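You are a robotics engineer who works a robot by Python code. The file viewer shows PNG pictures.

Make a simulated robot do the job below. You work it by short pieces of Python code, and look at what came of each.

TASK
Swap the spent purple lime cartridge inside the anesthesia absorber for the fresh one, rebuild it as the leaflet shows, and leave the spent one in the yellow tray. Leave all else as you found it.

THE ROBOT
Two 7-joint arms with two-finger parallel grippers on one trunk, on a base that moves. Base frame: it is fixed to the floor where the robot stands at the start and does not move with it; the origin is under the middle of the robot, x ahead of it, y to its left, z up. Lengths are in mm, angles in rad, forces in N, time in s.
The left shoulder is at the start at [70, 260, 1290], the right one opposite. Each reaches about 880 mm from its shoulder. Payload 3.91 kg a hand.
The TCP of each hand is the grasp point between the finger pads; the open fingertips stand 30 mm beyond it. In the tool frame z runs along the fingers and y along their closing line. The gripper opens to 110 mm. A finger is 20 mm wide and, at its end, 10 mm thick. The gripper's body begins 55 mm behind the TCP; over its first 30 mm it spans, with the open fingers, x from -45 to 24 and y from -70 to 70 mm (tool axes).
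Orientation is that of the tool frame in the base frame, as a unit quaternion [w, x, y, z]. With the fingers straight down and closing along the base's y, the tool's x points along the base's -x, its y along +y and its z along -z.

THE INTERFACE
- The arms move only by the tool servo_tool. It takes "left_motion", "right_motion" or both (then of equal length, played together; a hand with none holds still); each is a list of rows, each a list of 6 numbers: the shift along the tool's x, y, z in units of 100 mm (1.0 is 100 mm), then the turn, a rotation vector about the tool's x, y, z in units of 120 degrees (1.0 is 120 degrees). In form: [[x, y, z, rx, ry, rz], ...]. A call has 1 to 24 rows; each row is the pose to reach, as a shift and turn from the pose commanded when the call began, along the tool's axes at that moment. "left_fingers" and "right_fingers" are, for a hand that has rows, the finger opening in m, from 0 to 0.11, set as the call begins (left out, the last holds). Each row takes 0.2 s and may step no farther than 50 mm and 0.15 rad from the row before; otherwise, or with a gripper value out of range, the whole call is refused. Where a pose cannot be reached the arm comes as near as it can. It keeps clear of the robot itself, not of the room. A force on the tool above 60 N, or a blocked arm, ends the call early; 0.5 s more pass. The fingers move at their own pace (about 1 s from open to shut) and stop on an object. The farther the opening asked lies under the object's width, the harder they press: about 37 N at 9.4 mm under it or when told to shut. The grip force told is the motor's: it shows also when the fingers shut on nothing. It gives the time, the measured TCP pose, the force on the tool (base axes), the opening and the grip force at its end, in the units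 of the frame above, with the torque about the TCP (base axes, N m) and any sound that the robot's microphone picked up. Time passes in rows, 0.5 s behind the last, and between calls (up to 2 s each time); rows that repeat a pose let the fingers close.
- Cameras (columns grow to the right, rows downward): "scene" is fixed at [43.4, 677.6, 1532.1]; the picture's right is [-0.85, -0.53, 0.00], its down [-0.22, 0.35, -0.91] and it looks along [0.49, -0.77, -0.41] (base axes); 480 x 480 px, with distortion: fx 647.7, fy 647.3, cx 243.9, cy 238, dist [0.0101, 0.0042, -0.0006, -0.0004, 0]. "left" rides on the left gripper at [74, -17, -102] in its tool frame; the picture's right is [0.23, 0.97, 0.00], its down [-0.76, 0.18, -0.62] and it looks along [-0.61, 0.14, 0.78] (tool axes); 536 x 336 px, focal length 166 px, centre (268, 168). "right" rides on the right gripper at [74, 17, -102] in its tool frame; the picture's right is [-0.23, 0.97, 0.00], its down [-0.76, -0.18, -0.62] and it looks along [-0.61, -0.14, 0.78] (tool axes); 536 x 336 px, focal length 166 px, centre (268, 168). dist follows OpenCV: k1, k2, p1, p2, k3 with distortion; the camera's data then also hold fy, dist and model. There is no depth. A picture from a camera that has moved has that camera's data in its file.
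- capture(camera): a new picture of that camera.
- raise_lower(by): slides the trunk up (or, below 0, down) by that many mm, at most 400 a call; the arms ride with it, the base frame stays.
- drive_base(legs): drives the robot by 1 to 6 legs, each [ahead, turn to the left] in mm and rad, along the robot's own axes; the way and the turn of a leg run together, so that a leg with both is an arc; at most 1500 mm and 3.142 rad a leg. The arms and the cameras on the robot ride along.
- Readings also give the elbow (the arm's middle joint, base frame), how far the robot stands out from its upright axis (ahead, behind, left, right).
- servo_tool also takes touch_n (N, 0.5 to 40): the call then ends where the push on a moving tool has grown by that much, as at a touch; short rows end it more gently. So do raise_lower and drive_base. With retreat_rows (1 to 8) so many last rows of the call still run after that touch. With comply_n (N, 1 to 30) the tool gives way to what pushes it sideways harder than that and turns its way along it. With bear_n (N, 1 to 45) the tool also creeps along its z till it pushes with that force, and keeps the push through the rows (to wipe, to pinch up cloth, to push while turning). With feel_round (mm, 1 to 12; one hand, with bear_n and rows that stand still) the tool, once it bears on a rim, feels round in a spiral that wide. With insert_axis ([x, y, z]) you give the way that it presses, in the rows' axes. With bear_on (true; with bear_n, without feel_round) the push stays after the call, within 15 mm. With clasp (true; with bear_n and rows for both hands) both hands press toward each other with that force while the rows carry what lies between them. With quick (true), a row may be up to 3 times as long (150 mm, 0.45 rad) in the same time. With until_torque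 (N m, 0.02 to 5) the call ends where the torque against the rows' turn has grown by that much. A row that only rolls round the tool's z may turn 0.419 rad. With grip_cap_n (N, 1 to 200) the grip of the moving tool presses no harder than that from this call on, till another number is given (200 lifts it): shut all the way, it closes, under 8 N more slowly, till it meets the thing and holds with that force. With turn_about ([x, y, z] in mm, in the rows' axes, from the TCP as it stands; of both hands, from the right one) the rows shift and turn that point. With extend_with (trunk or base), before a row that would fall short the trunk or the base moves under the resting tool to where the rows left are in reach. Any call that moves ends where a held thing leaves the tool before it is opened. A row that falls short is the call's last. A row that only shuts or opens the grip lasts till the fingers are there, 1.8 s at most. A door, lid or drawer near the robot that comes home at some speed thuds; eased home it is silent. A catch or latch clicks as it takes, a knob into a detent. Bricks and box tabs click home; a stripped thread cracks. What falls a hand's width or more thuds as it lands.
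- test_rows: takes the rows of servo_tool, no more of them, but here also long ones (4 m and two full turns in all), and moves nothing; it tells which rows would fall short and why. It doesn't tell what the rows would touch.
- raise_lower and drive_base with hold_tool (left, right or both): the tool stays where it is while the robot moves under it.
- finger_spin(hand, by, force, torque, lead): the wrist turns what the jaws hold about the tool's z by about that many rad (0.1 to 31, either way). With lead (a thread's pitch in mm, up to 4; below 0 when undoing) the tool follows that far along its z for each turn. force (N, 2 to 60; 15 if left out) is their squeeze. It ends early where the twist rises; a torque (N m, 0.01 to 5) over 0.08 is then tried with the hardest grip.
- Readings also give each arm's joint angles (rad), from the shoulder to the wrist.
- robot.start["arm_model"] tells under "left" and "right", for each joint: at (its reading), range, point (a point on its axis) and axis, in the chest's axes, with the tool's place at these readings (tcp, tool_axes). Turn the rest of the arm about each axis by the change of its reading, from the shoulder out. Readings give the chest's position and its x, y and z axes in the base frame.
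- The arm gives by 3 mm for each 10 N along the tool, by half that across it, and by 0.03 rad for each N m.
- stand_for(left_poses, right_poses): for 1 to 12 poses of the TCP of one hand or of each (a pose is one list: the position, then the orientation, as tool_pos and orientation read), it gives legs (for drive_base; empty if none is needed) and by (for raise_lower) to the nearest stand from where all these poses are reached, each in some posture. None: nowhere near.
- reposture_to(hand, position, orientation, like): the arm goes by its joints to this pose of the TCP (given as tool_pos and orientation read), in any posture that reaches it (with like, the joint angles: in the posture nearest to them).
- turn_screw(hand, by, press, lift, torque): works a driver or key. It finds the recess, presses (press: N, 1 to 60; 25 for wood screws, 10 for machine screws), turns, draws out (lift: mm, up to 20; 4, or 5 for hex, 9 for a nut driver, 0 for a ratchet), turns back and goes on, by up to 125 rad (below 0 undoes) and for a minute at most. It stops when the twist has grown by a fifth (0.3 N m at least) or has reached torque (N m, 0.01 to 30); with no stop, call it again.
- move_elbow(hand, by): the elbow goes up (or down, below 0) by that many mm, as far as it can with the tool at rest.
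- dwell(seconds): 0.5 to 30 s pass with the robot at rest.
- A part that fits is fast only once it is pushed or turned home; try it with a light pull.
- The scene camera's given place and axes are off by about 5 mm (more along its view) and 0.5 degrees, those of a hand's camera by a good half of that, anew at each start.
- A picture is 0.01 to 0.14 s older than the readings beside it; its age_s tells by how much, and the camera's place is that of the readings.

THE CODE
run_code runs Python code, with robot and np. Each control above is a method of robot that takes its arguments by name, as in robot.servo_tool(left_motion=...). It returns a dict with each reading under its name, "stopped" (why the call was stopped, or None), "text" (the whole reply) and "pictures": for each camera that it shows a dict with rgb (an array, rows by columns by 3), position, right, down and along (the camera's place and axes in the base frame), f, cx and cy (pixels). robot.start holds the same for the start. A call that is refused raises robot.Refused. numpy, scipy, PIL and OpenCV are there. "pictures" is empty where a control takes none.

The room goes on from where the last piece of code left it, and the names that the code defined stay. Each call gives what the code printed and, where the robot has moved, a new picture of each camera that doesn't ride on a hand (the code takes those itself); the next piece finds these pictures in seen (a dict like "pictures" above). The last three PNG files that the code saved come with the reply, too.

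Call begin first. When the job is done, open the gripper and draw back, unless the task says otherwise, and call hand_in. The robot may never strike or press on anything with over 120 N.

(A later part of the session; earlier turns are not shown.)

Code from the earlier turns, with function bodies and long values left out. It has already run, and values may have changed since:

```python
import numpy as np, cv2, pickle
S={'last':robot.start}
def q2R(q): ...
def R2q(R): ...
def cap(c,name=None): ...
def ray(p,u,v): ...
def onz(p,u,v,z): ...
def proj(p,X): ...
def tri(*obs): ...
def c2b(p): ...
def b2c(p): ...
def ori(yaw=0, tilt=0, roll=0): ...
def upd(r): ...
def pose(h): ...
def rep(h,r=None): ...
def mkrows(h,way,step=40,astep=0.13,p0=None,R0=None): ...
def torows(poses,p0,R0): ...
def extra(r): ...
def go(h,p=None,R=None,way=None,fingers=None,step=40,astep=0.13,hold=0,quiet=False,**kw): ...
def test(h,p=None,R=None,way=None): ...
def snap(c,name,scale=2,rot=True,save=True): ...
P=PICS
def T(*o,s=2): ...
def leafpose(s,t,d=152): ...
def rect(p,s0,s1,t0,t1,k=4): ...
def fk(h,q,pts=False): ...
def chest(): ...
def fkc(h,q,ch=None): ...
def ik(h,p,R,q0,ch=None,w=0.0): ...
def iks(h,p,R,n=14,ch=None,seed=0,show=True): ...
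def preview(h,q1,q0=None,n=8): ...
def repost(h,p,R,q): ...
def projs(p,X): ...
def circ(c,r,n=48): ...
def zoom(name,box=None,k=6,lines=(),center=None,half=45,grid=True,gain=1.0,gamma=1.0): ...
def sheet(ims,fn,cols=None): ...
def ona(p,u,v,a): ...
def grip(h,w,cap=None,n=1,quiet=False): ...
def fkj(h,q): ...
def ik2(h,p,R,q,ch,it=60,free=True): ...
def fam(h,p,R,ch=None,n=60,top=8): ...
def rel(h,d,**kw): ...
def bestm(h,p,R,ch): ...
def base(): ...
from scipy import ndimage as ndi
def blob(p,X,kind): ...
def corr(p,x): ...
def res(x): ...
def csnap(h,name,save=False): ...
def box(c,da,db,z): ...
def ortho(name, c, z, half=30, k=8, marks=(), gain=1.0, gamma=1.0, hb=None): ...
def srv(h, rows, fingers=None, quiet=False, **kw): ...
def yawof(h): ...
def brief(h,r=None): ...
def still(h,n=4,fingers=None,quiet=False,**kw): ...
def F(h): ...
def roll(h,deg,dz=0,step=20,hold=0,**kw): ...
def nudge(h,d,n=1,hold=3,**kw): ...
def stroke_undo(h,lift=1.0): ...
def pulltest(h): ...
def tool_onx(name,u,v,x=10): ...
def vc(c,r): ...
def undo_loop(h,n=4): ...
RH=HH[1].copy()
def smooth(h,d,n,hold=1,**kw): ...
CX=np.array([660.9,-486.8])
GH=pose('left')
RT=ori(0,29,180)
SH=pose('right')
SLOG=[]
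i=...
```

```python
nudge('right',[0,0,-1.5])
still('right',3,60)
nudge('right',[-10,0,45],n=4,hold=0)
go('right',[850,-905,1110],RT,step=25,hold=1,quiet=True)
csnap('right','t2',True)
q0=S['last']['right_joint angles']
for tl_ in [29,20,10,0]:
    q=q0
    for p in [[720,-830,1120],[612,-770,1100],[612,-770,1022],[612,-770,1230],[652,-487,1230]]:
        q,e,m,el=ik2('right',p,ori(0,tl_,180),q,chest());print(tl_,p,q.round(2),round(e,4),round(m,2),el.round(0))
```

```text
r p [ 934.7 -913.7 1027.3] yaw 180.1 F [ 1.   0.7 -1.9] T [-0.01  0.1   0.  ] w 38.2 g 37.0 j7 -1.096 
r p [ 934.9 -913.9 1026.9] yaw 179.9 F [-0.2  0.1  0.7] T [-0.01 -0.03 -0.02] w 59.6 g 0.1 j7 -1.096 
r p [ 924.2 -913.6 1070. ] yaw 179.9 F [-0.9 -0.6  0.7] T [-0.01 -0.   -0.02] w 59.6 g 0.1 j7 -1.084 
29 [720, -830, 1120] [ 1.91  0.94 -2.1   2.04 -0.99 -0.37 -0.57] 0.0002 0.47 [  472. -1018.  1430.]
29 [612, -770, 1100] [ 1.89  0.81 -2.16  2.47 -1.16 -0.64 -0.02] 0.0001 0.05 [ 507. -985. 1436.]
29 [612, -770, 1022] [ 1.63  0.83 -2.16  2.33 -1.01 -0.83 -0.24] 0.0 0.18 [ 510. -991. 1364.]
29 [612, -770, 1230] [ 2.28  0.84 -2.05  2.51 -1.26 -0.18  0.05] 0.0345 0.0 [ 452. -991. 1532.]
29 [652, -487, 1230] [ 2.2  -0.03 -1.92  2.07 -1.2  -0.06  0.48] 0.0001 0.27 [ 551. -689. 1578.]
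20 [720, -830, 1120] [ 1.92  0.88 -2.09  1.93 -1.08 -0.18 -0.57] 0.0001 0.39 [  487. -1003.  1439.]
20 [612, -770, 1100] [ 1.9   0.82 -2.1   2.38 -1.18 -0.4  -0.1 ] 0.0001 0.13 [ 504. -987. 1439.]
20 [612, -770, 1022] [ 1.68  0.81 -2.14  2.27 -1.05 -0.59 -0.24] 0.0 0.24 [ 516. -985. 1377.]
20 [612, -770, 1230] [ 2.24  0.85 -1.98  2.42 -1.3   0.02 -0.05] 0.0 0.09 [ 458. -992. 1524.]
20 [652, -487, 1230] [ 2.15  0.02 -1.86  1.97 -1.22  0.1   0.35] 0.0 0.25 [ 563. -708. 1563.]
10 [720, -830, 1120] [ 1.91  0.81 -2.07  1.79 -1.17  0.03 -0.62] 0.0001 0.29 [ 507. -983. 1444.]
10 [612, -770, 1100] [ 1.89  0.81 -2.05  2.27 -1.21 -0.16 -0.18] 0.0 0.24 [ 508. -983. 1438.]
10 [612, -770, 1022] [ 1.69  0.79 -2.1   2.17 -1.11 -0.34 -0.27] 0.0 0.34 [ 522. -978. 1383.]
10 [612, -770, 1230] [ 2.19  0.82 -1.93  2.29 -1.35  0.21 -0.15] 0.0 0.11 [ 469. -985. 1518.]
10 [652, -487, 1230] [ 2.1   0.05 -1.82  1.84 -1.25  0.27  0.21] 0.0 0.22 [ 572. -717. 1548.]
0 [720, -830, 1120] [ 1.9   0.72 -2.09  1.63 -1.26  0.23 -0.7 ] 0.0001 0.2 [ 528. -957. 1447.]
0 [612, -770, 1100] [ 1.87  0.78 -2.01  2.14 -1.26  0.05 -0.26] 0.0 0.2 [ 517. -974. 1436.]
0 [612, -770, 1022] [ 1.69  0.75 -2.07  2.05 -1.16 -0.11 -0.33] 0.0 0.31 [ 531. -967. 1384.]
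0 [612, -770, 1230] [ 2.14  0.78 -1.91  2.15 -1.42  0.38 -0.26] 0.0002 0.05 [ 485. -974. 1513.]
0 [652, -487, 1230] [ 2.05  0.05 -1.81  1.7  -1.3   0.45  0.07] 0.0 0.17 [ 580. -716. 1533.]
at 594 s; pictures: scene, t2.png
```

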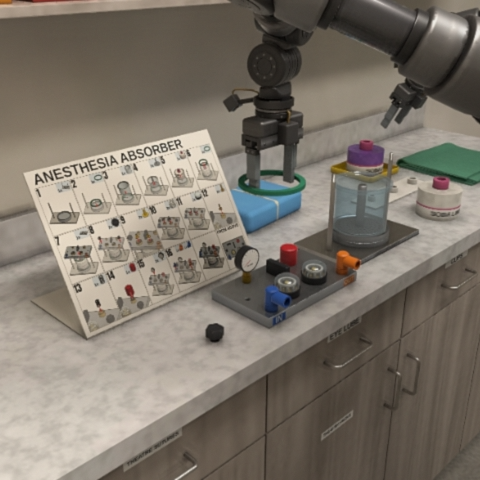

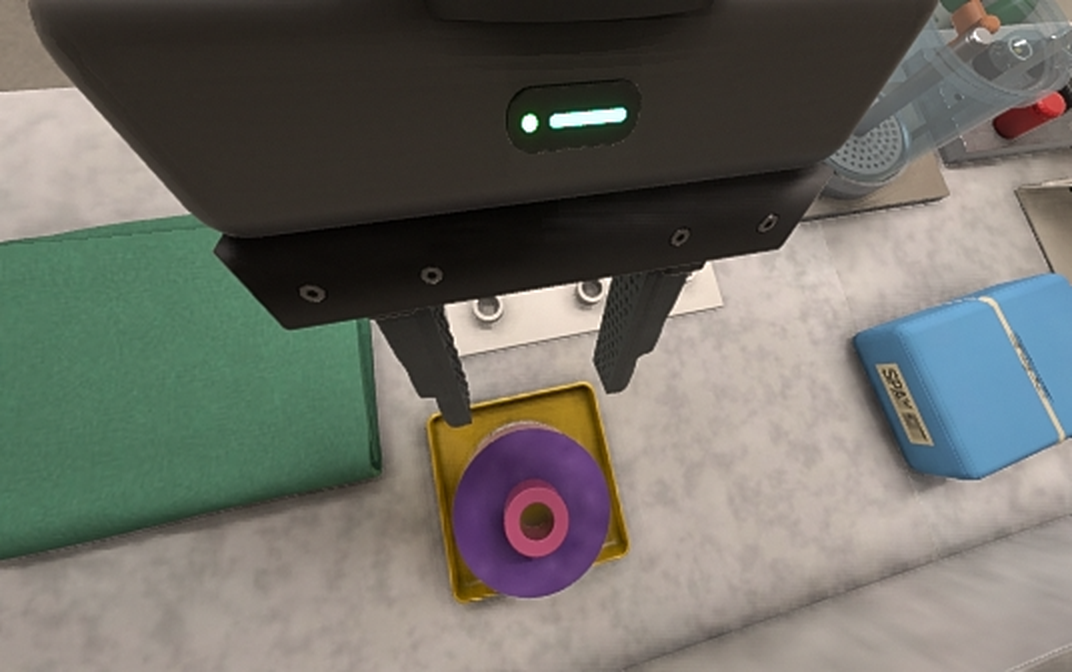

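```python
go('right',way=[([740,-780,1190],RT),([670,-600,1200],RT),([652,-487,1150],RT)],hold=2,quiet=True)
csnap('right','e0')
go('right',way=[([660,-520,1190],RT),([690,-720,1190],RT),([640,-770,1090],RT),([611,-770,1062],RT)],hold=2,step=30)
csnap('right','f0')
FX=np.array([619.5,-770.3])
sheet([ortho('e0',CX,1053,75,5,[8,11,53]),ortho('f0',FX,1012,75,5,[11,20])],'a.png')
```

```text
["right joints allow a turn about the tool's z of: [3.142, -2.793]"]
right t 601.4 p [ 610.7 -770.5 1061.2] z [ 0.486  0.004 -0.874] y [-0.    -1.    -0.004] F [0.2 0.5 0.3] T [ 0.01 -0.02 -0.04] w 59.6 g 0.1 | stop: None
   err 1.0 mm 0.005 rad q [ 1.78  0.82 -2.19  2.41 -1.09 -0.74 -0.11]
at 601 s; pictures: scene, a.png
```

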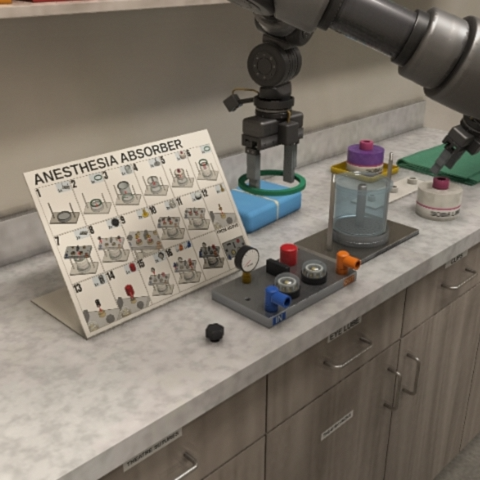

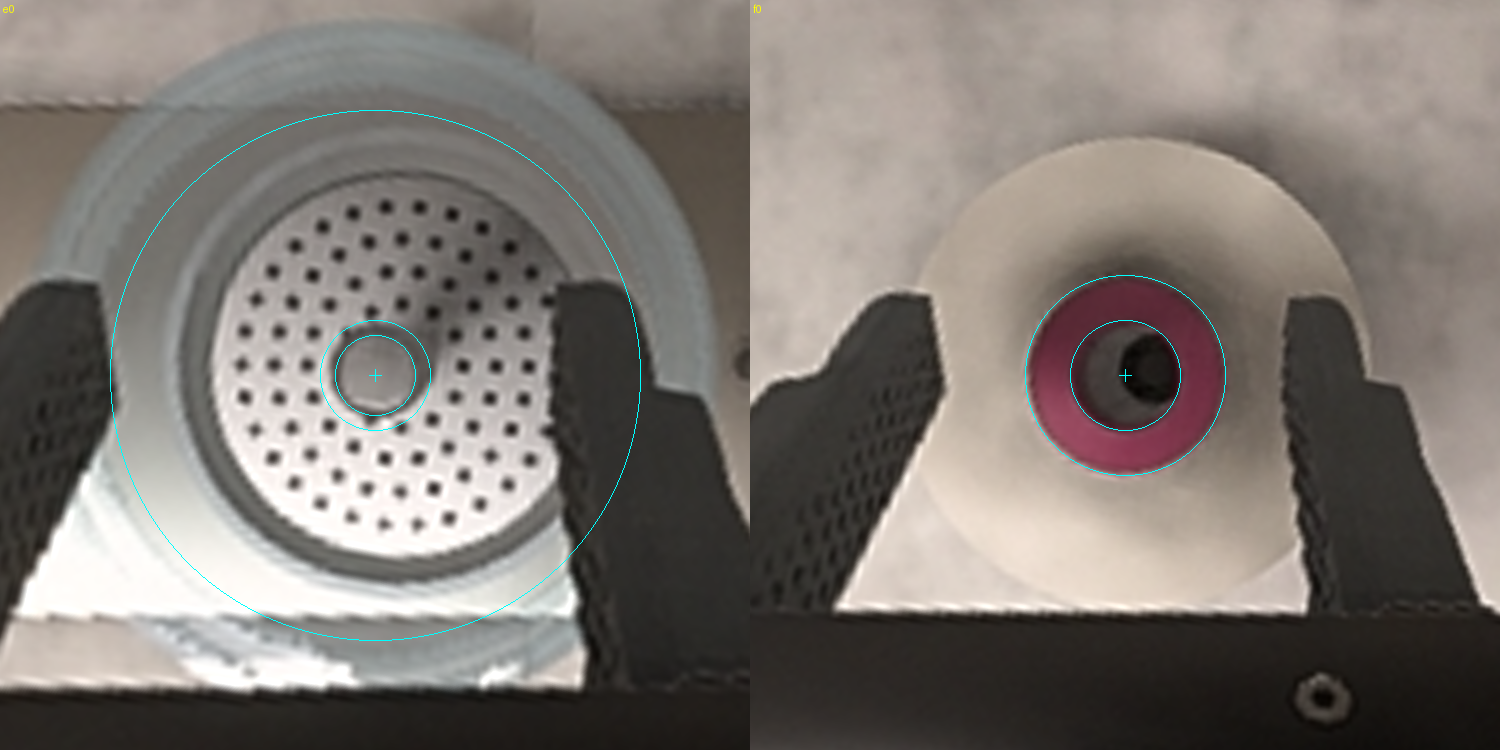

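```python
nudge('right',[0,0,-25],n=3,hold=1)
nudge('right',[0,0,-25],n=10,hold=0,touch_n=3)
nudge('right',[0,0,2])
still('right',4,0,grip_cap_n=12,quiet=True);still('right',4)
f=F('right');nudge('right',[0,float(np.clip(f[1]*0.15,-1,1)),0])
still('right',4,0,grip_cap_n=200)
nudge('right',[0,0,12],n=4)
csnap('right','f1')
def hubc(n):
    a=P[n]['rgb'].astype(float)[150:230,230:310];m=(a[...,0]>1.35*a[...,1])&(a[...,0]>1.1*a[...,2])
    m=ndi.binary_opening(m);lab,k=ndi.label(m);m=lab==1+np.argmax(ndi.sum(m,lab,range(1,k+1)));m=ndi.binary_fill_holes(m);ys,xs=np.nonzero(m)
    return round(xs.mean()+230.5,2),round(ys.mean()+150.5,2),round(np.sqrt(len(xs)/np.pi),2)
print(hubc('so5'),hubc('s2'),hubc('f1'))
sheet([zoom(n,(200,130,340,260),k=5,gamma=0.7) for n in['so7','f1']],'a.png')
```

```text
r p [ 612.8 -770.9 1035.8] yaw 179.9 F [ 0.3 -0.5  0. ] T [-0.01 -0.02 -0.01] w 59.6 g 0.1 j7 -0.194 
r p [ 613.2 -770.4 1021.8] yaw 180.0 F [ 0.1 -1.   0.8] T [-0.01  0.01 -0.01] w 59.6 g 0.1 j7 -0.248 ["stopped in row 8 (right hand): the force on the tool changed by as much as was asked; the commanded pose now lies on the row's line, as far along as the tool got"]
r p [ 613.8 -770.9 1023.1] yaw 179.8 F [-0.7  0.5  0. ] T [-0.05  0.02 -0.02] w 59.6 g 0.0 j7 -0.239 
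r p [ 613.7 -770.7 1023. ] yaw 179.9 F [ 0.3 -0.2  0.5] T [-0.03  0.   -0.03] w 38.6 g 11.8 j7 -0.241 
r p [ 613.7 -770.7 1023. ] yaw 179.9 F [-0.8 -0.4  0.6] T [-0.04  0.04  0.01] w 38.6 g 11.2 j7 -0.241 
r p [ 614.1 -770.9 1023. ] yaw 179.9 F [ 0.6 -2.2  0.1] T [-0.05  0.2   0.05] w 38.8 g 35.8 j7 -0.241 
r p [ 613.  -771.2 1034.3] yaw 179.9 F [-0.2 -0.3 -6. ] T [0.03 0.03 0.03] w 38.8 g 36.6 j7 -0.197 
(np.float64(268.67), np.float64(189.45), np.float64(24.66)) (np.float64(268.51), np.float64(189.32), np.float64(24.72)) (np.float64(267.89), np.float64(186.88), np.float64(24.06))
at 612 s; pictures: scene, a.png
```

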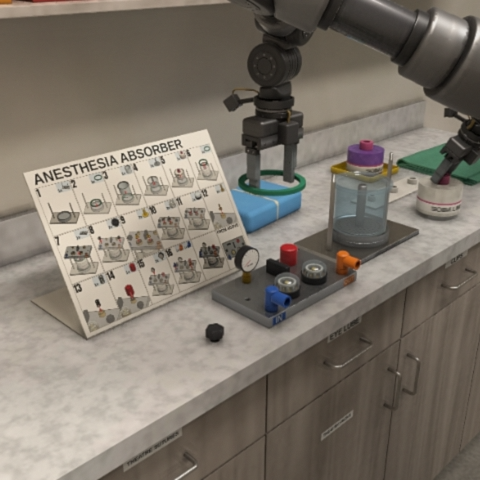

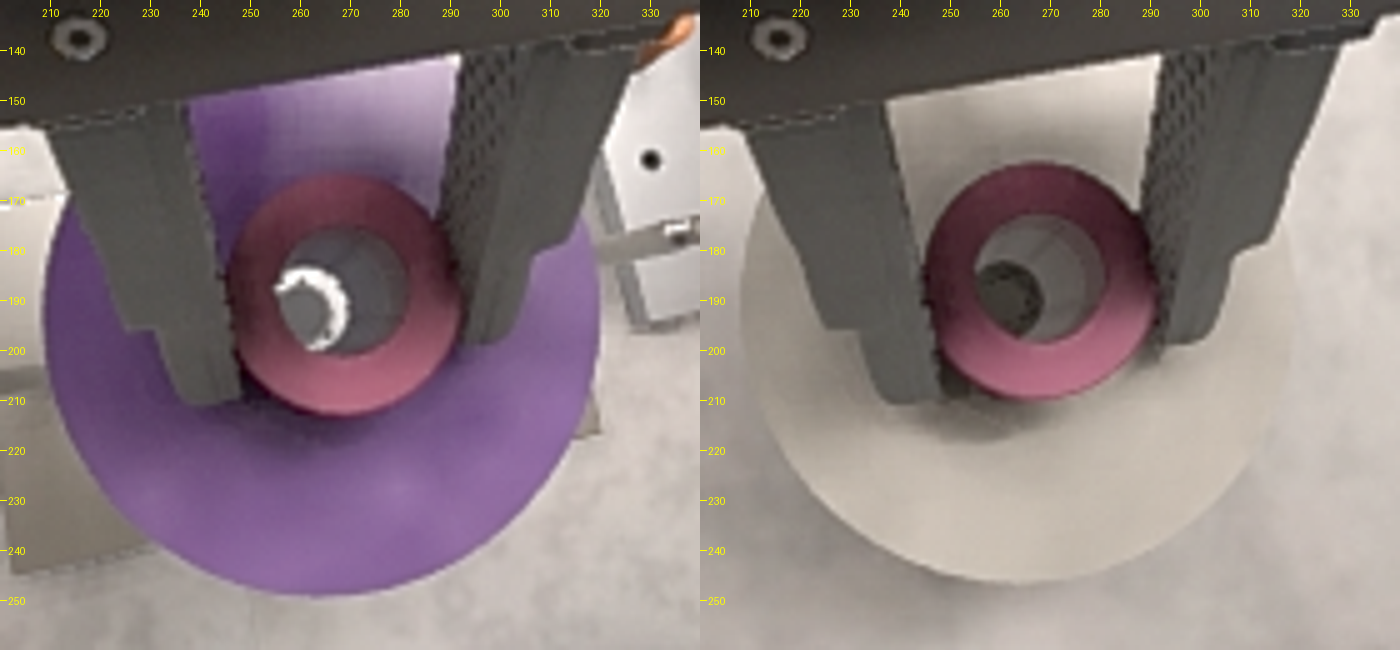

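```python
go('right',way=[([630,-770,1070],RT),([690,-750,1150],RT),([690,-720,1232],RT),([654,-487.3,1232],RT)],step=25,hold=2)
go('right',[654,-487.3,1190],RT,step=10,hold=3)
csnap('right','f2')
sheet([zoom(n,(240,160,300,220),k=10,gamma=0.7) for n in['so7','f2']],'a.png')
print(SLOG[7][0][0],hubc('f2'))
```

```text
["right joints allow a turn about the tool's z of: [2.443, -3.491]"]
   ["right joints allow a turn about the tool's z of: [2.443, -3.491]"]
right t 617.7 p [ 652.8 -488.  1232.1] z [ 0.484 -0.002 -0.875] y [-0.    -1.     0.002] F [-0.4  0.  -5.5] T [ 0.02  0.03 -0.01] w 38.8 g 36.7 | stop: None
   err 1.4 mm 0.003 rad q [ 2.18 -0.02 -1.89  2.06 -1.23 -0.05  0.46]
   ["right joints allow a turn about the tool's z of: [2.443, -3.491]"]
right t 619.5 p [ 655.5 -488.7 1191.8] z [ 0.485  0.004 -0.875] y [ 0.001 -1.    -0.004] F [ 0.9 -0.2 -6.7] T [ 0.02  0.07 -0.01] w 38.8 g 36.8 | stop: None
   err 2.7 mm 0.004 rad q [ 2.11 -0.05 -1.95  2.06 -1.21 -0.16  0.5 ]
[ 650.435 -488.831 1191.1  ] (np.float64(267.88), np.float64(186.81), np.float64(24.12))
at 620 s; pictures: scene, a.png
```

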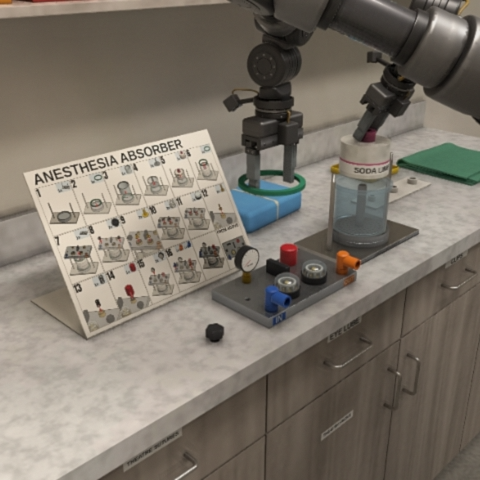

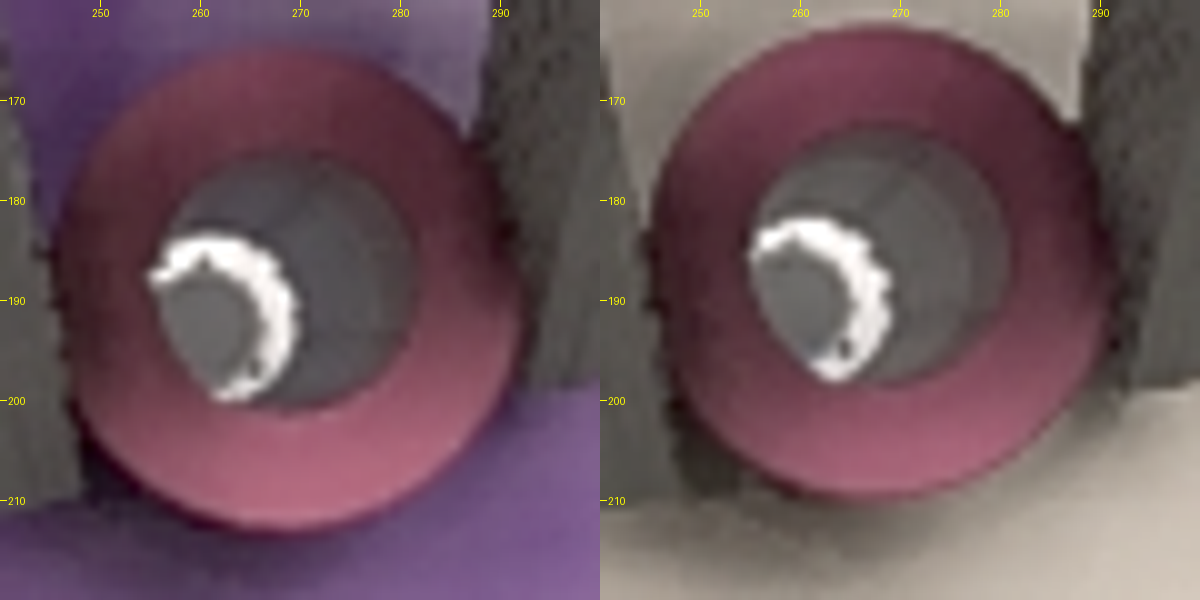

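```python
nudge('right',[-0.8,0.2,0])
for i in range(4):
    r=nudge('right',[0,0,-15],n=6,hold=2,touch_n=3);csnap('right','fi%d'%i)
    if r['stopped']:break
sheet([zoom(n,(240,160,300,220),k=6,gamma=0.7) for n in['so%d'%(6-j) for j in range(i+1)]+['fi%d'%j for j in range(i+1)]],'a.png',i+1)
```

```text
r p [ 653.1 -487.4 1190.1] yaw 180.0 F [-1.   0.6 -7.5] T [-0.02  0.04  0.01] w 38.8 g 36.9 j7 0.503 
r p [ 655.3 -487.  1174.7] yaw 180.0 F [-0.2 -0.7 -6.8] T [ 0.02  0.02 -0.04] w 38.8 g 36.3 j7 0.506 
r p [ 653.2 -488.2 1158.7] yaw 180.0 F [-0.4 -0.2 -7.2] T [-0.03  0.04  0.01] w 38.8 g 36.3 j7 0.515 
r p [ 654.  -486.8 1144.6] yaw 180.0 F [ 0.1  0.9 -5.9] T [0.   0.03 0.  ] w 38.8 g 37.1 j7 0.518 
r p [ 654.6 -488.  1128.9] yaw 180.0 F [-0.7  0.4 -5.9] T [-0.    0.02 -0.02] w 38.8 g 36.6 j7 0.522
at 628 s; pictures: scene, a.png
```

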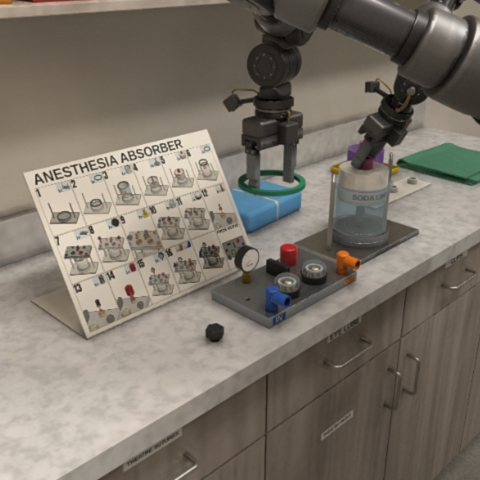

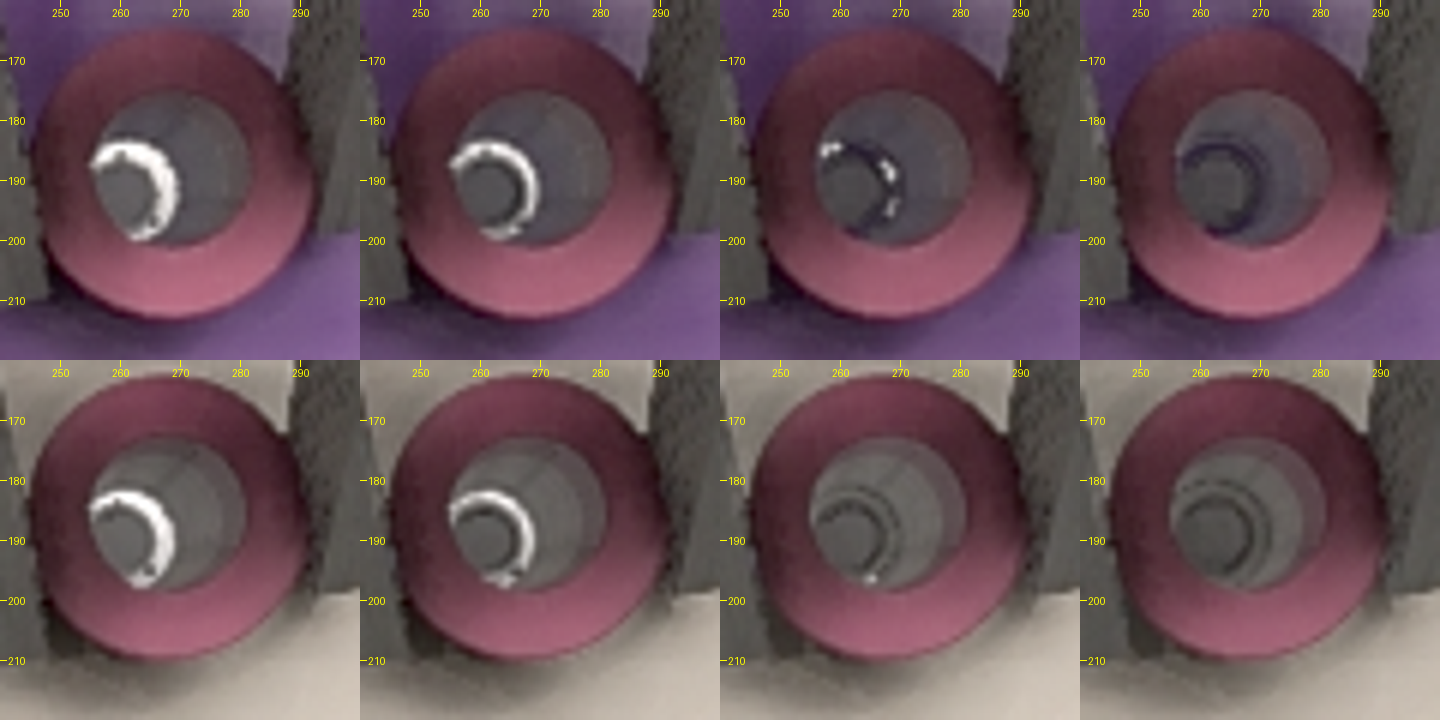

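```python
for i in range(5):
    r=nudge('right',[0,0,-16],n=6,hold=2,touch_n=4)
    if r['stopped']:break
csnap('right','f3')
sheet([zoom(n,(200,130,340,260),k=5,gamma=0.7) for n in['s1','f3']],'a.png');print(SH[0])
```

```text
r p [ 653.8 -487.4 1114.1] yaw 180.0 F [-0.2  1.1 -6.5] T [ 0.01  0.02 -0.02] w 38.8 g 36.1 j7 0.52 
r p [ 652.9 -488.5 1098.6] yaw 180.0 F [-0.5  0.5 -6.3] T [0.04 0.03 0.04] w 38.8 g 36.5 j7 0.522 
r p [ 654.3 -486.9 1080. ] yaw 180.0 F [ 0.  -0.2 -7.1] T [0.   0.04 0.01] w 38.8 g 36.5 j7 0.515 
r p [ 653.8 -486.7 1066.3] yaw 180.0 F [-0.6  0.3 -7.5] T [-0.02  0.05 -0.01] w 38.8 g 36.6 j7 0.508 
r p [ 652.1 -486.8 1062.3] yaw 180.1 F [-0.7 -0.8 -5.5] T [0.01 0.04 0.02] w 38.8 g 36.4 j7 0.51 ["stopped in row 3 (right hand): the force on the tool changed by as much as was asked; the commanded pose now lies on the row's line, as far along as the tool got"]
[ 652.53  -487.225 1061.6  ]
at 636 s; pictures: scene, a.png
```

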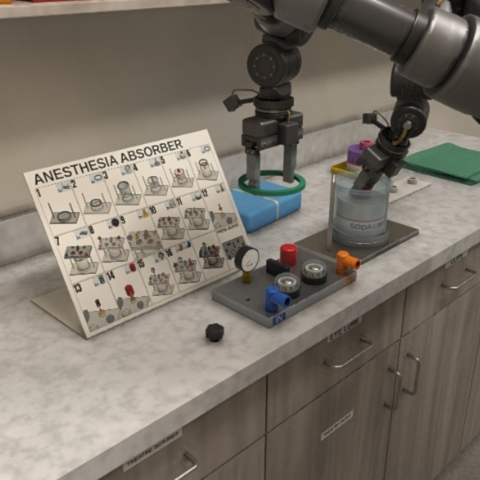

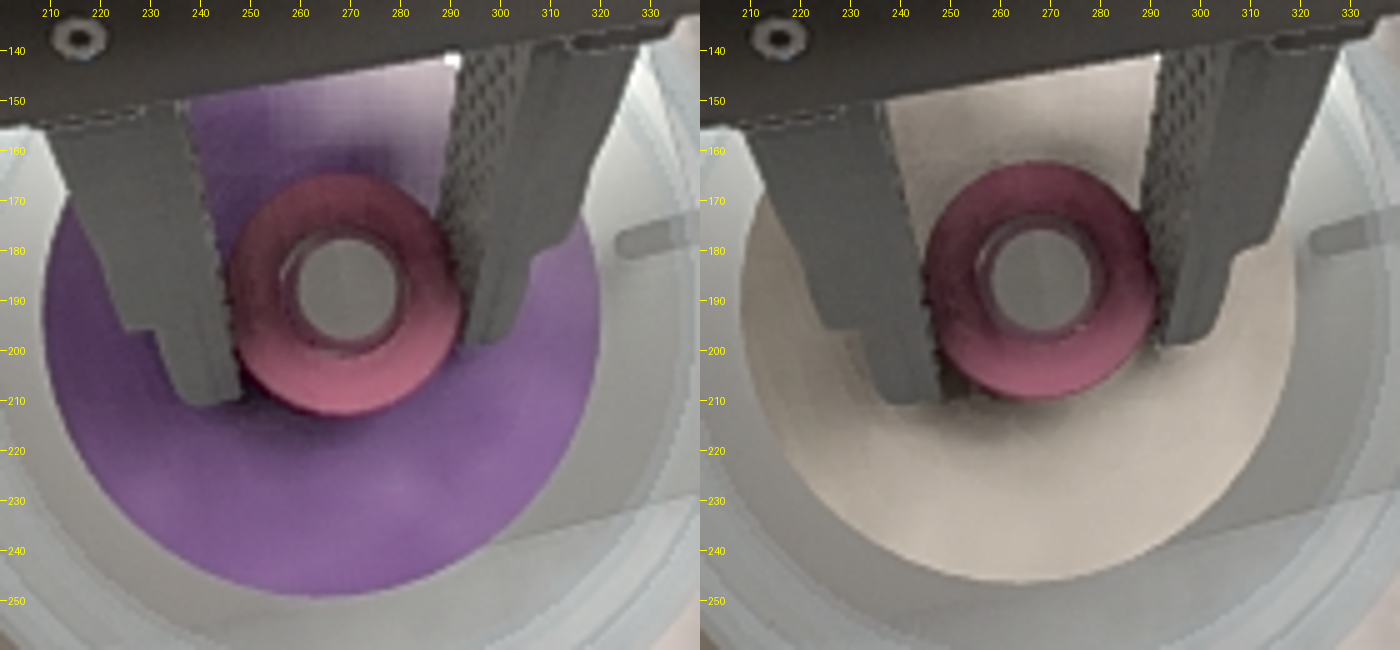

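```python
nudge('right',[0,0,-3],n=2)
still('right',3,54)
nudge('right',[0,0,100],n=8,hold=1)
csnap('right','f4')
go('right',way=[([660,-600,1200],ori(170,-10)),([700,-720,1190],ori(120,15)),([715,-720,1085],ori(98,50))],fingers=110,quiet=True,hold=1)
csnap('right','g12')
print(GH[0])
go('left',way=[([GH[0][0],-400,1175],GH[1]),([661.9,-486.7,1170],GH[1]),([661.9,-486.7,1110],GH[1])],step=30,hold=2)
go('left',[661.9,-486.7,1096],GH[1],step=5,hold=3)
csnap('left','g13')
sheet([zoom(n,(120,110,470,300),k=4) for n in['g9','g13']],'a.png',1)
sheet([zoom(n,(190,130,310,260),k=5) for n in['g2','g12']],'b.png')
```

```text
r p [ 652.1 -486.8 1062.2] yaw 179.9 F [1.7 0.3 3.7] T [-0.01  0.11  0.04] w 38.8 g 36.1 j7 0.506 
r p [ 651.7 -487.9 1062.3] yaw 180.0 F [-0.4 -0.9 -0.3] T [ 0.04 -0.02 -0.03] w 53.7 g 0.0 j7 0.51 
r p [ 653.5 -486.5 1158.6] yaw 180.0 F [0.3 0.4 0.4] T [-0.02  0.03 -0.01] w 53.7 g 0.0 j7 0.515 
[ 662.485 -486.803 1085.6  ]
   ["left joints allow a turn about the tool's z of: [3.316, -2.967]"]
left t 649.0 p [ 662.9 -486.  1108.6] z [-0.002  0.004 -1.   ] y [ 0.008 -1.    -0.004] F [ 0.6 -0.1 -0.2] T [ 0.04 -0.03  0.  ] w 81.6 g 0.0 | stop: None
   err 1.9 mm 0.000 rad q [ 1.89 -0.1  -2.03  1.59 -1.08  0.31  0.14]
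   ["left joints allow a turn about the tool's z of: [3.316, -2.967]"]
left t 650.2 p [ 660.9 -486.9 1097.1] z [-0.002  0.004 -1.   ] y [ 0.008 -1.    -0.004] F [-0.1 -0.2 -0.1] T [-0.02 -0.02  0.  ] w 81.6 g 0.1 | stop: None
   err 1.5 mm 0.000 rad q [ 1.87 -0.1  -2.04  1.59 -1.07  0.29  0.14]
at 650 s; pictures: scene, a.png, b.png
```

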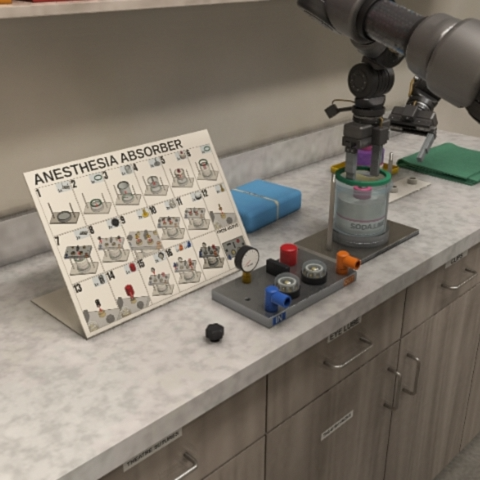

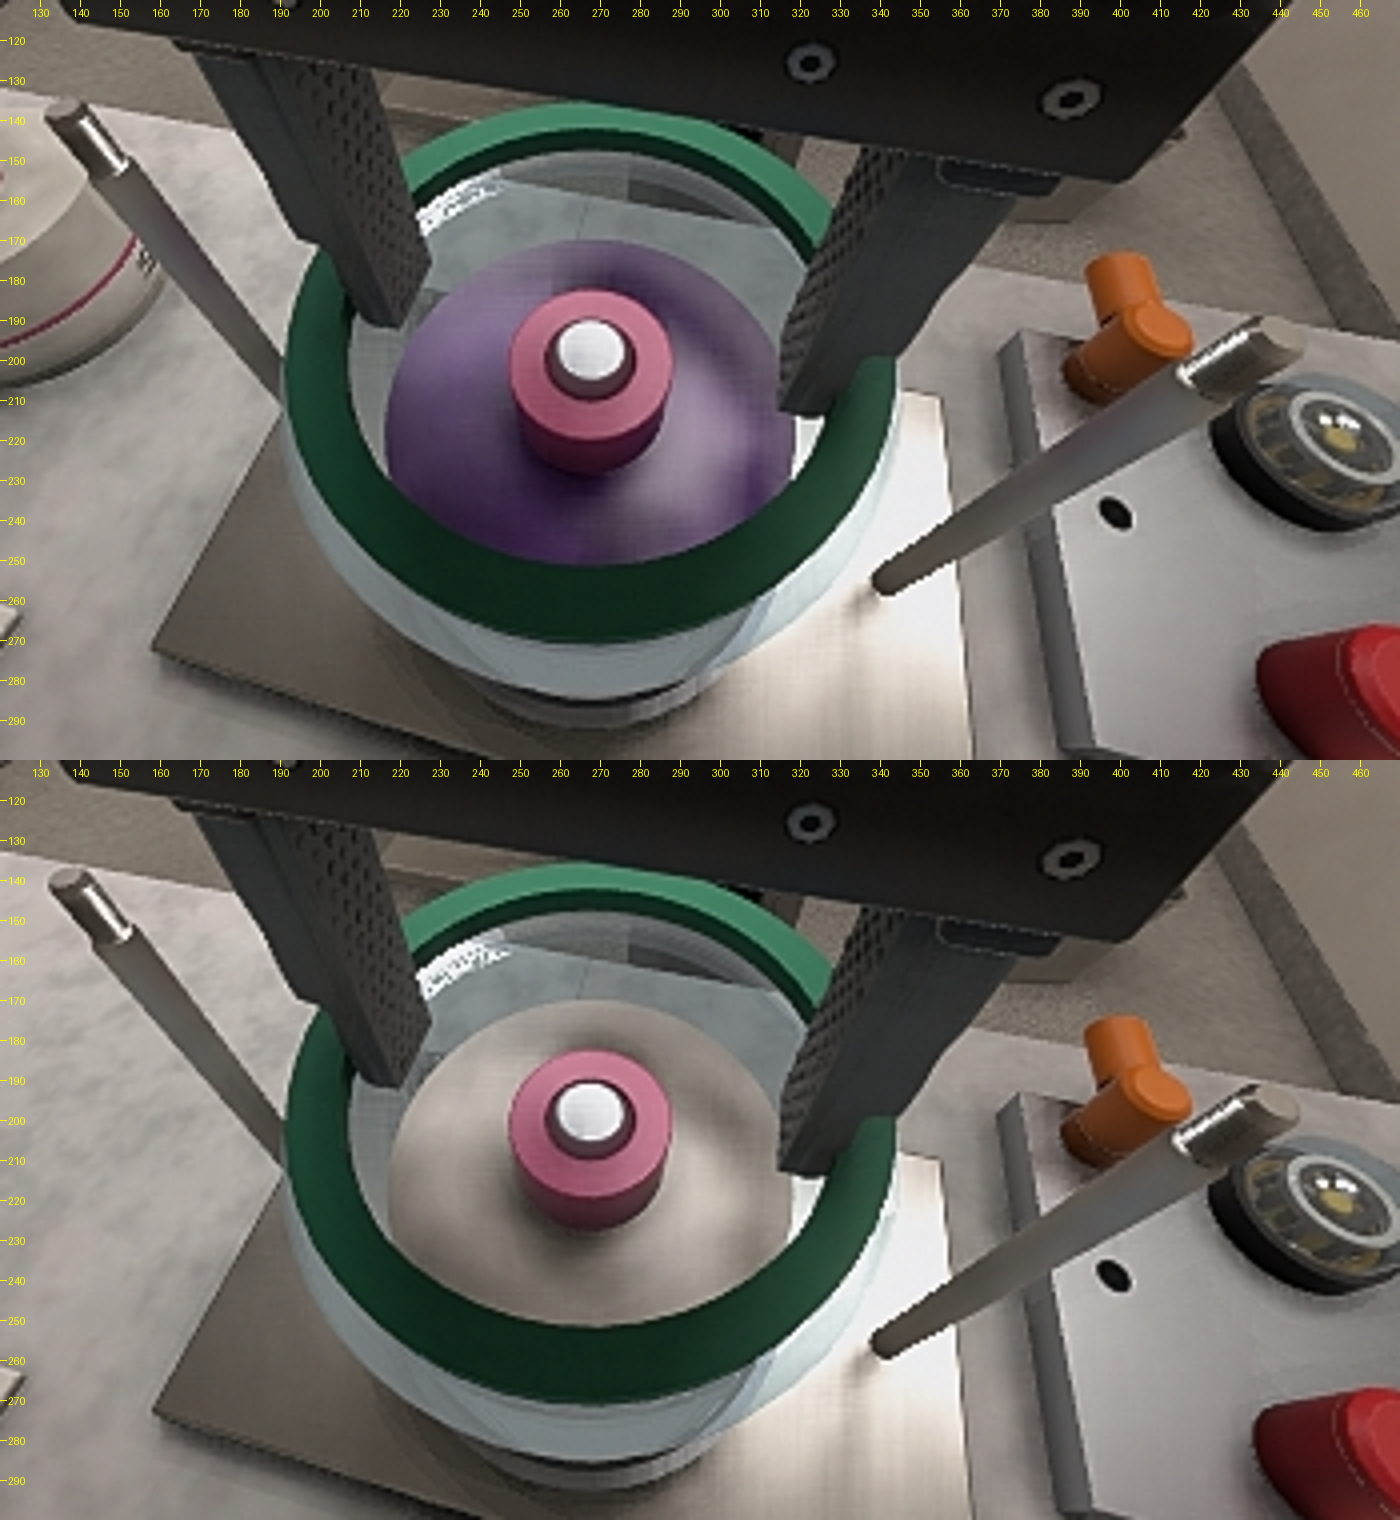

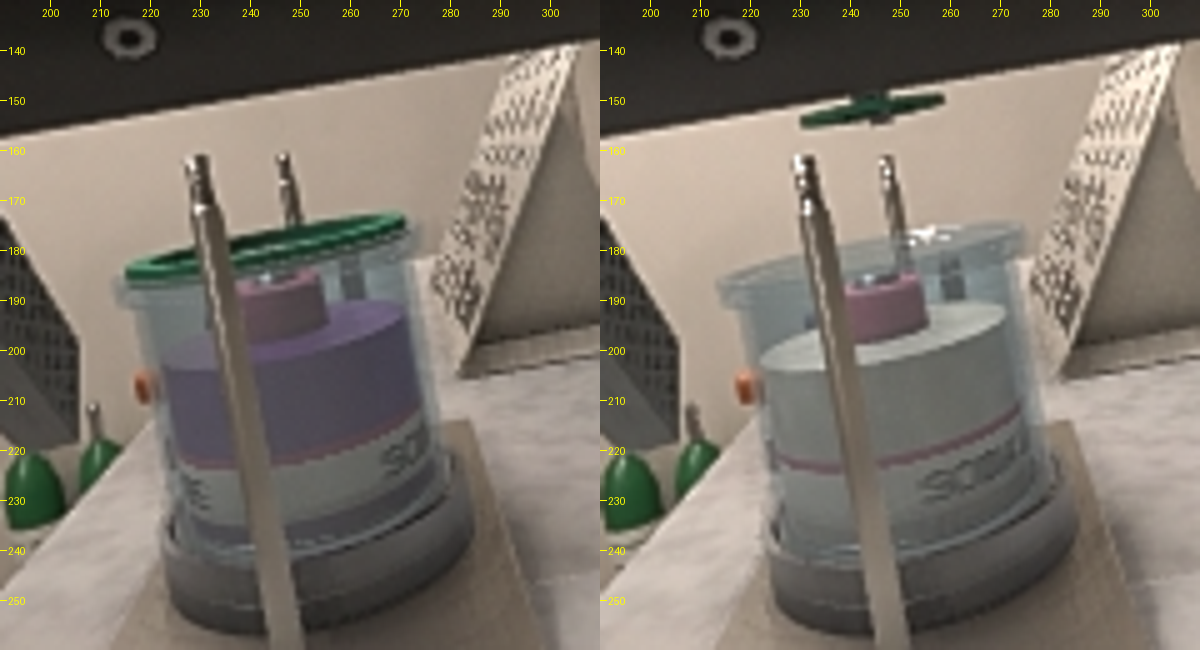

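```python
nudge('left',[0,0,-15],n=10,hold=0,touch_n=2.5)
still('left',3)
csnap('left','g14');csnap('right','g15')
sheet([zoom(n,(120,110,470,300),k=4) for n in['gask_home','g14']],'a.png',1)
sheet([zoom(n,(190,140,310,220),k=6) for n in['g8','g15']],'b.png')
```

```text
l p [ 661.2 -486.5 1085.3] yaw 180.4 F [0.3 1.  0.7] T [-0.02  0.01 -0.01] w 81.5 g 0.1 j7 0.14 ["stopped in row 9 (left hand): the force on the tool changed by as much as was asked; the commanded pose now lies on the row's line, as far along as the tool got"]
l p [ 661.2 -486.5 1085.3] yaw 180.3 F [ 0.6 -0.2  0. ] T [-0.01  0.01 -0.02] w 81.5 g 0.0 j7 0.138
at 653 s; pictures: scene, a.png, b.png
```

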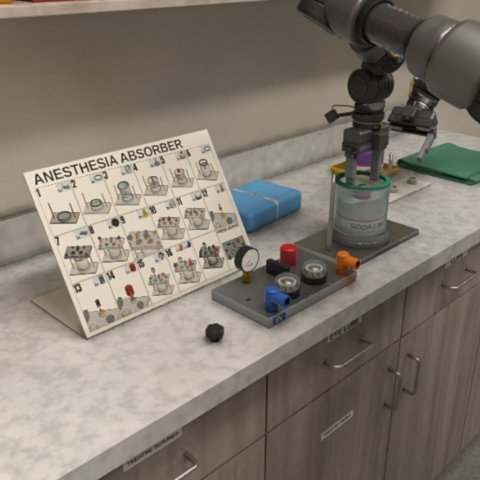

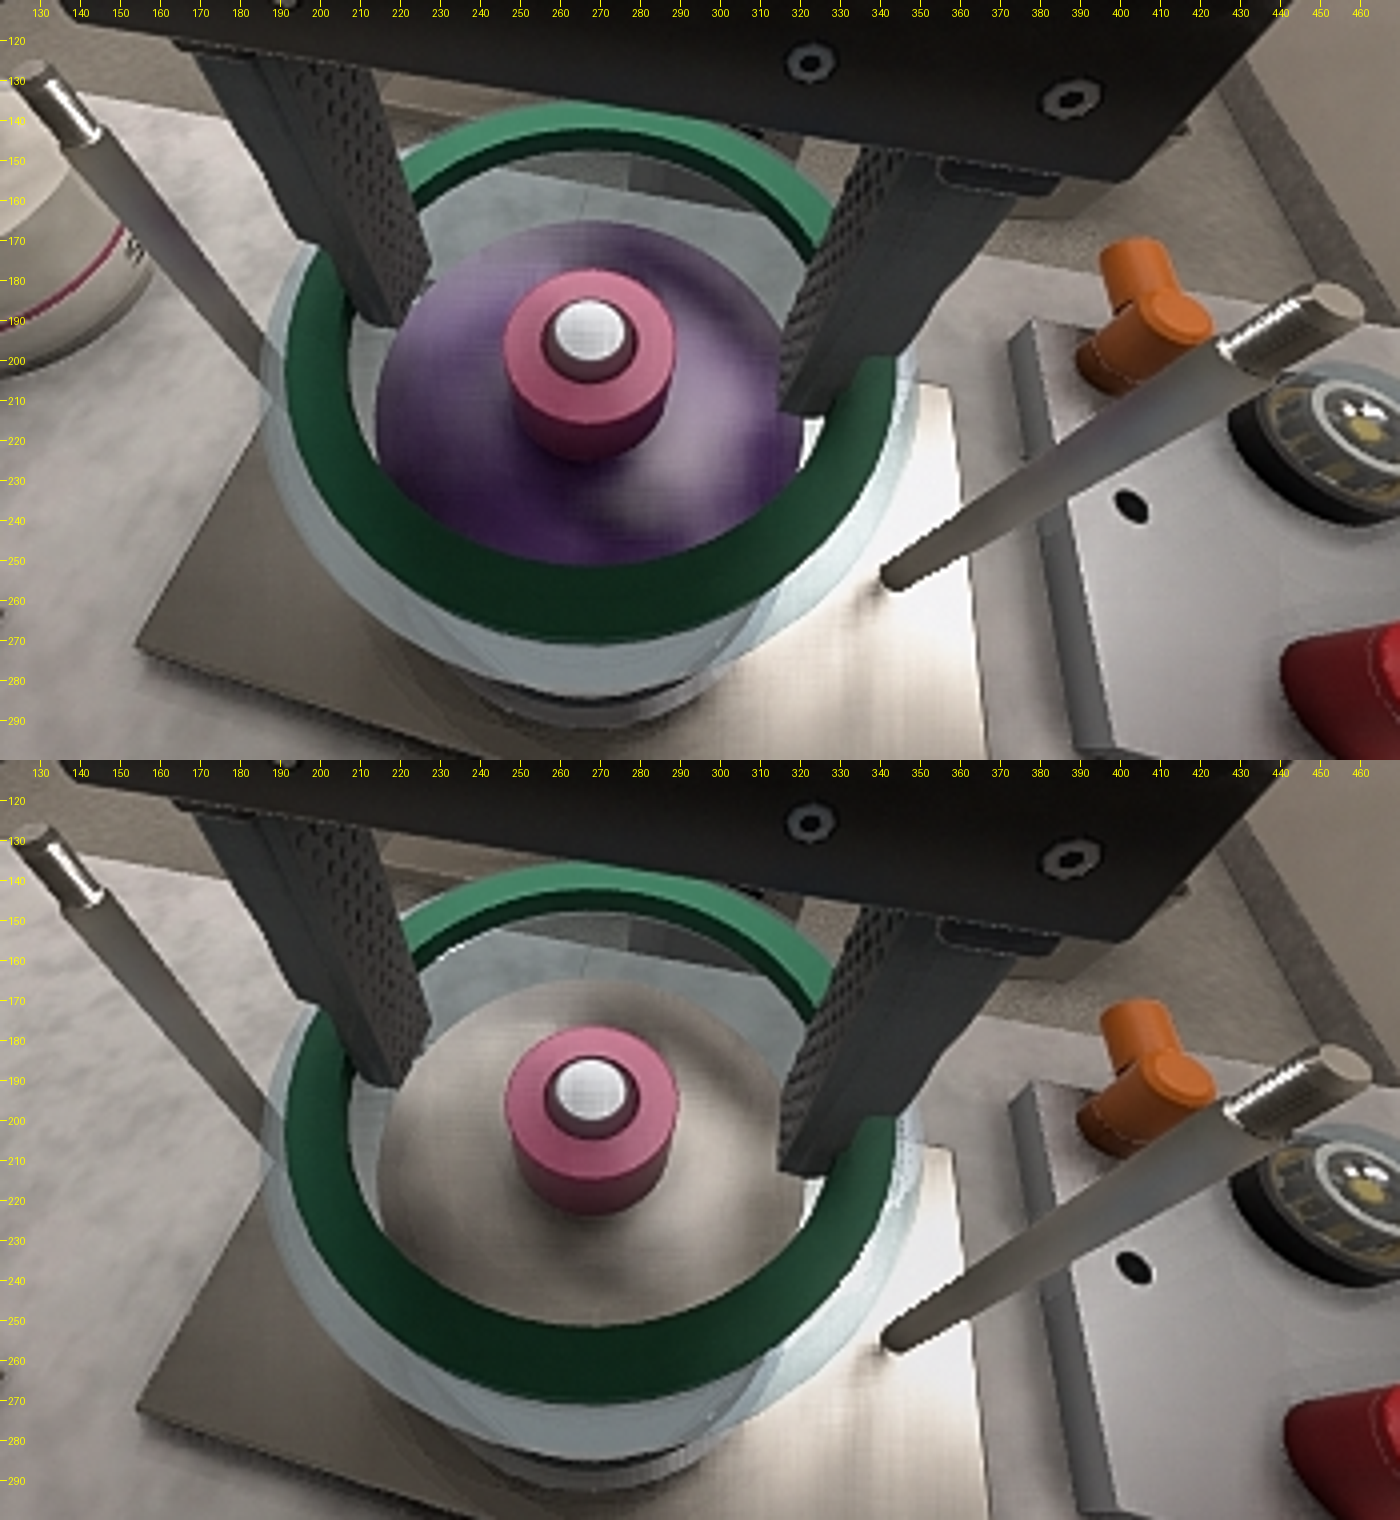

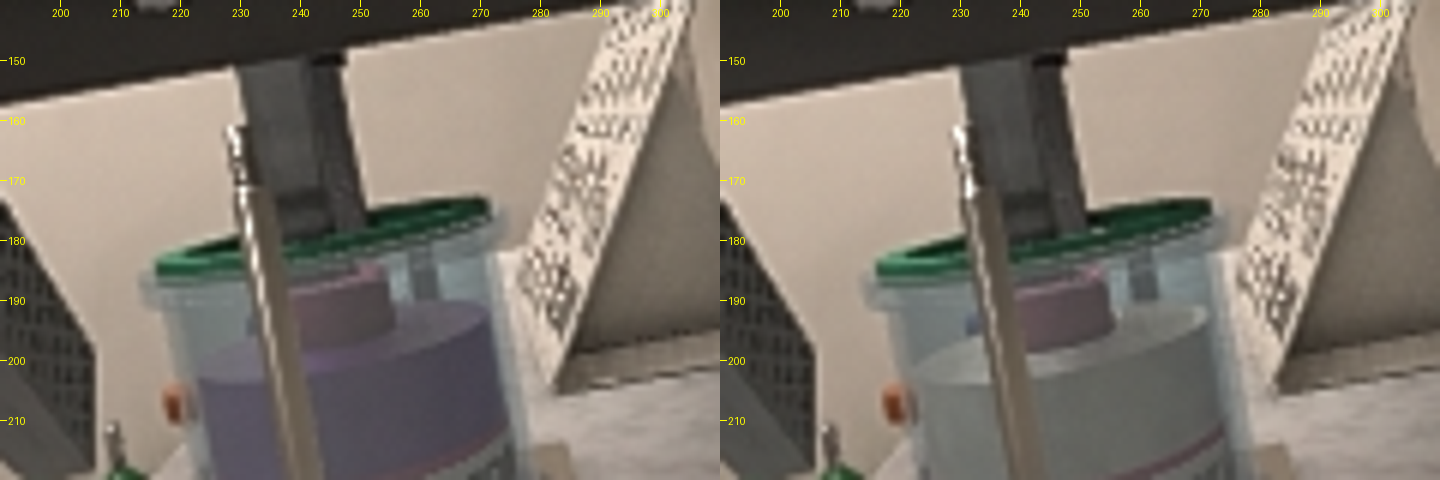

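```python
still('left',4,66)
nudge('left',[0,0,75],n=6,hold=1)
csnap('left','g16')
go('left',way=[([640,-300,1170],RH),([626.7,-191.2,1120],RH),([626.7,-191.2,1010],RH)],fingers=28,step=30,hold=2)
go('left',[626.7,-191.2,980],RH,step=6,touch_n=3,hold=2)
csnap('left','h9')
sheet([ortho(n,CX,1068,72,5,[50,60]) for n in['g3','g16']],'a.png')
sheet([zoom(n,(80,110,470,330),k=3) for n in['h1','h9']],'b.png',1)
```

```text
l p [ 660.9 -486.2 1085. ] yaw 180.4 F [0.3 0.7 0.6] T [-0.01 -0.02  0.01] w 66.4 g 0.1 j7 0.14 
l p [ 660.9 -488.4 1162. ] yaw 180.3 F [-0.5 -0.6  0.7] T [-0.02  0.03 -0.03] w 66.4 g 0.0 j7 0.138 
   ["left joints allow a turn about the tool's z of: [2.793, -3.316]"]
left t 660.2 p [ 623.2 -188.8 1008.4] z [-0.002  0.004 -1.   ] y [ 0.008 -1.    -0.004] F [-0.  -0.4  0. ] T [-0.07  0.   -0.03] w 28.3 g 0.0 | stop: None
   err 4.5 mm 0.007 rad q [ 1.73  0.66 -2.18  2.03 -1.05 -0.1  -0.24]
   ["left joints allow a turn about the tool's z of: [2.793, -3.316]"]
left t 662.0 p [ 628.3 -191.4  979.7] z [ 0.002 -0.002 -1.   ] y [-0.002 -1.     0.002] F [-0.2 -0.5  0.2] T [ 0.01 -0.01 -0.01] w 28.3 g 0.0 | stop: None
   err 1.7 mm 0.005 rad q [ 1.66  0.64 -2.19  1.96 -1.01 -0.14 -0.3 ]
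at 662 s; pictures: scene, a.png, b.png
```

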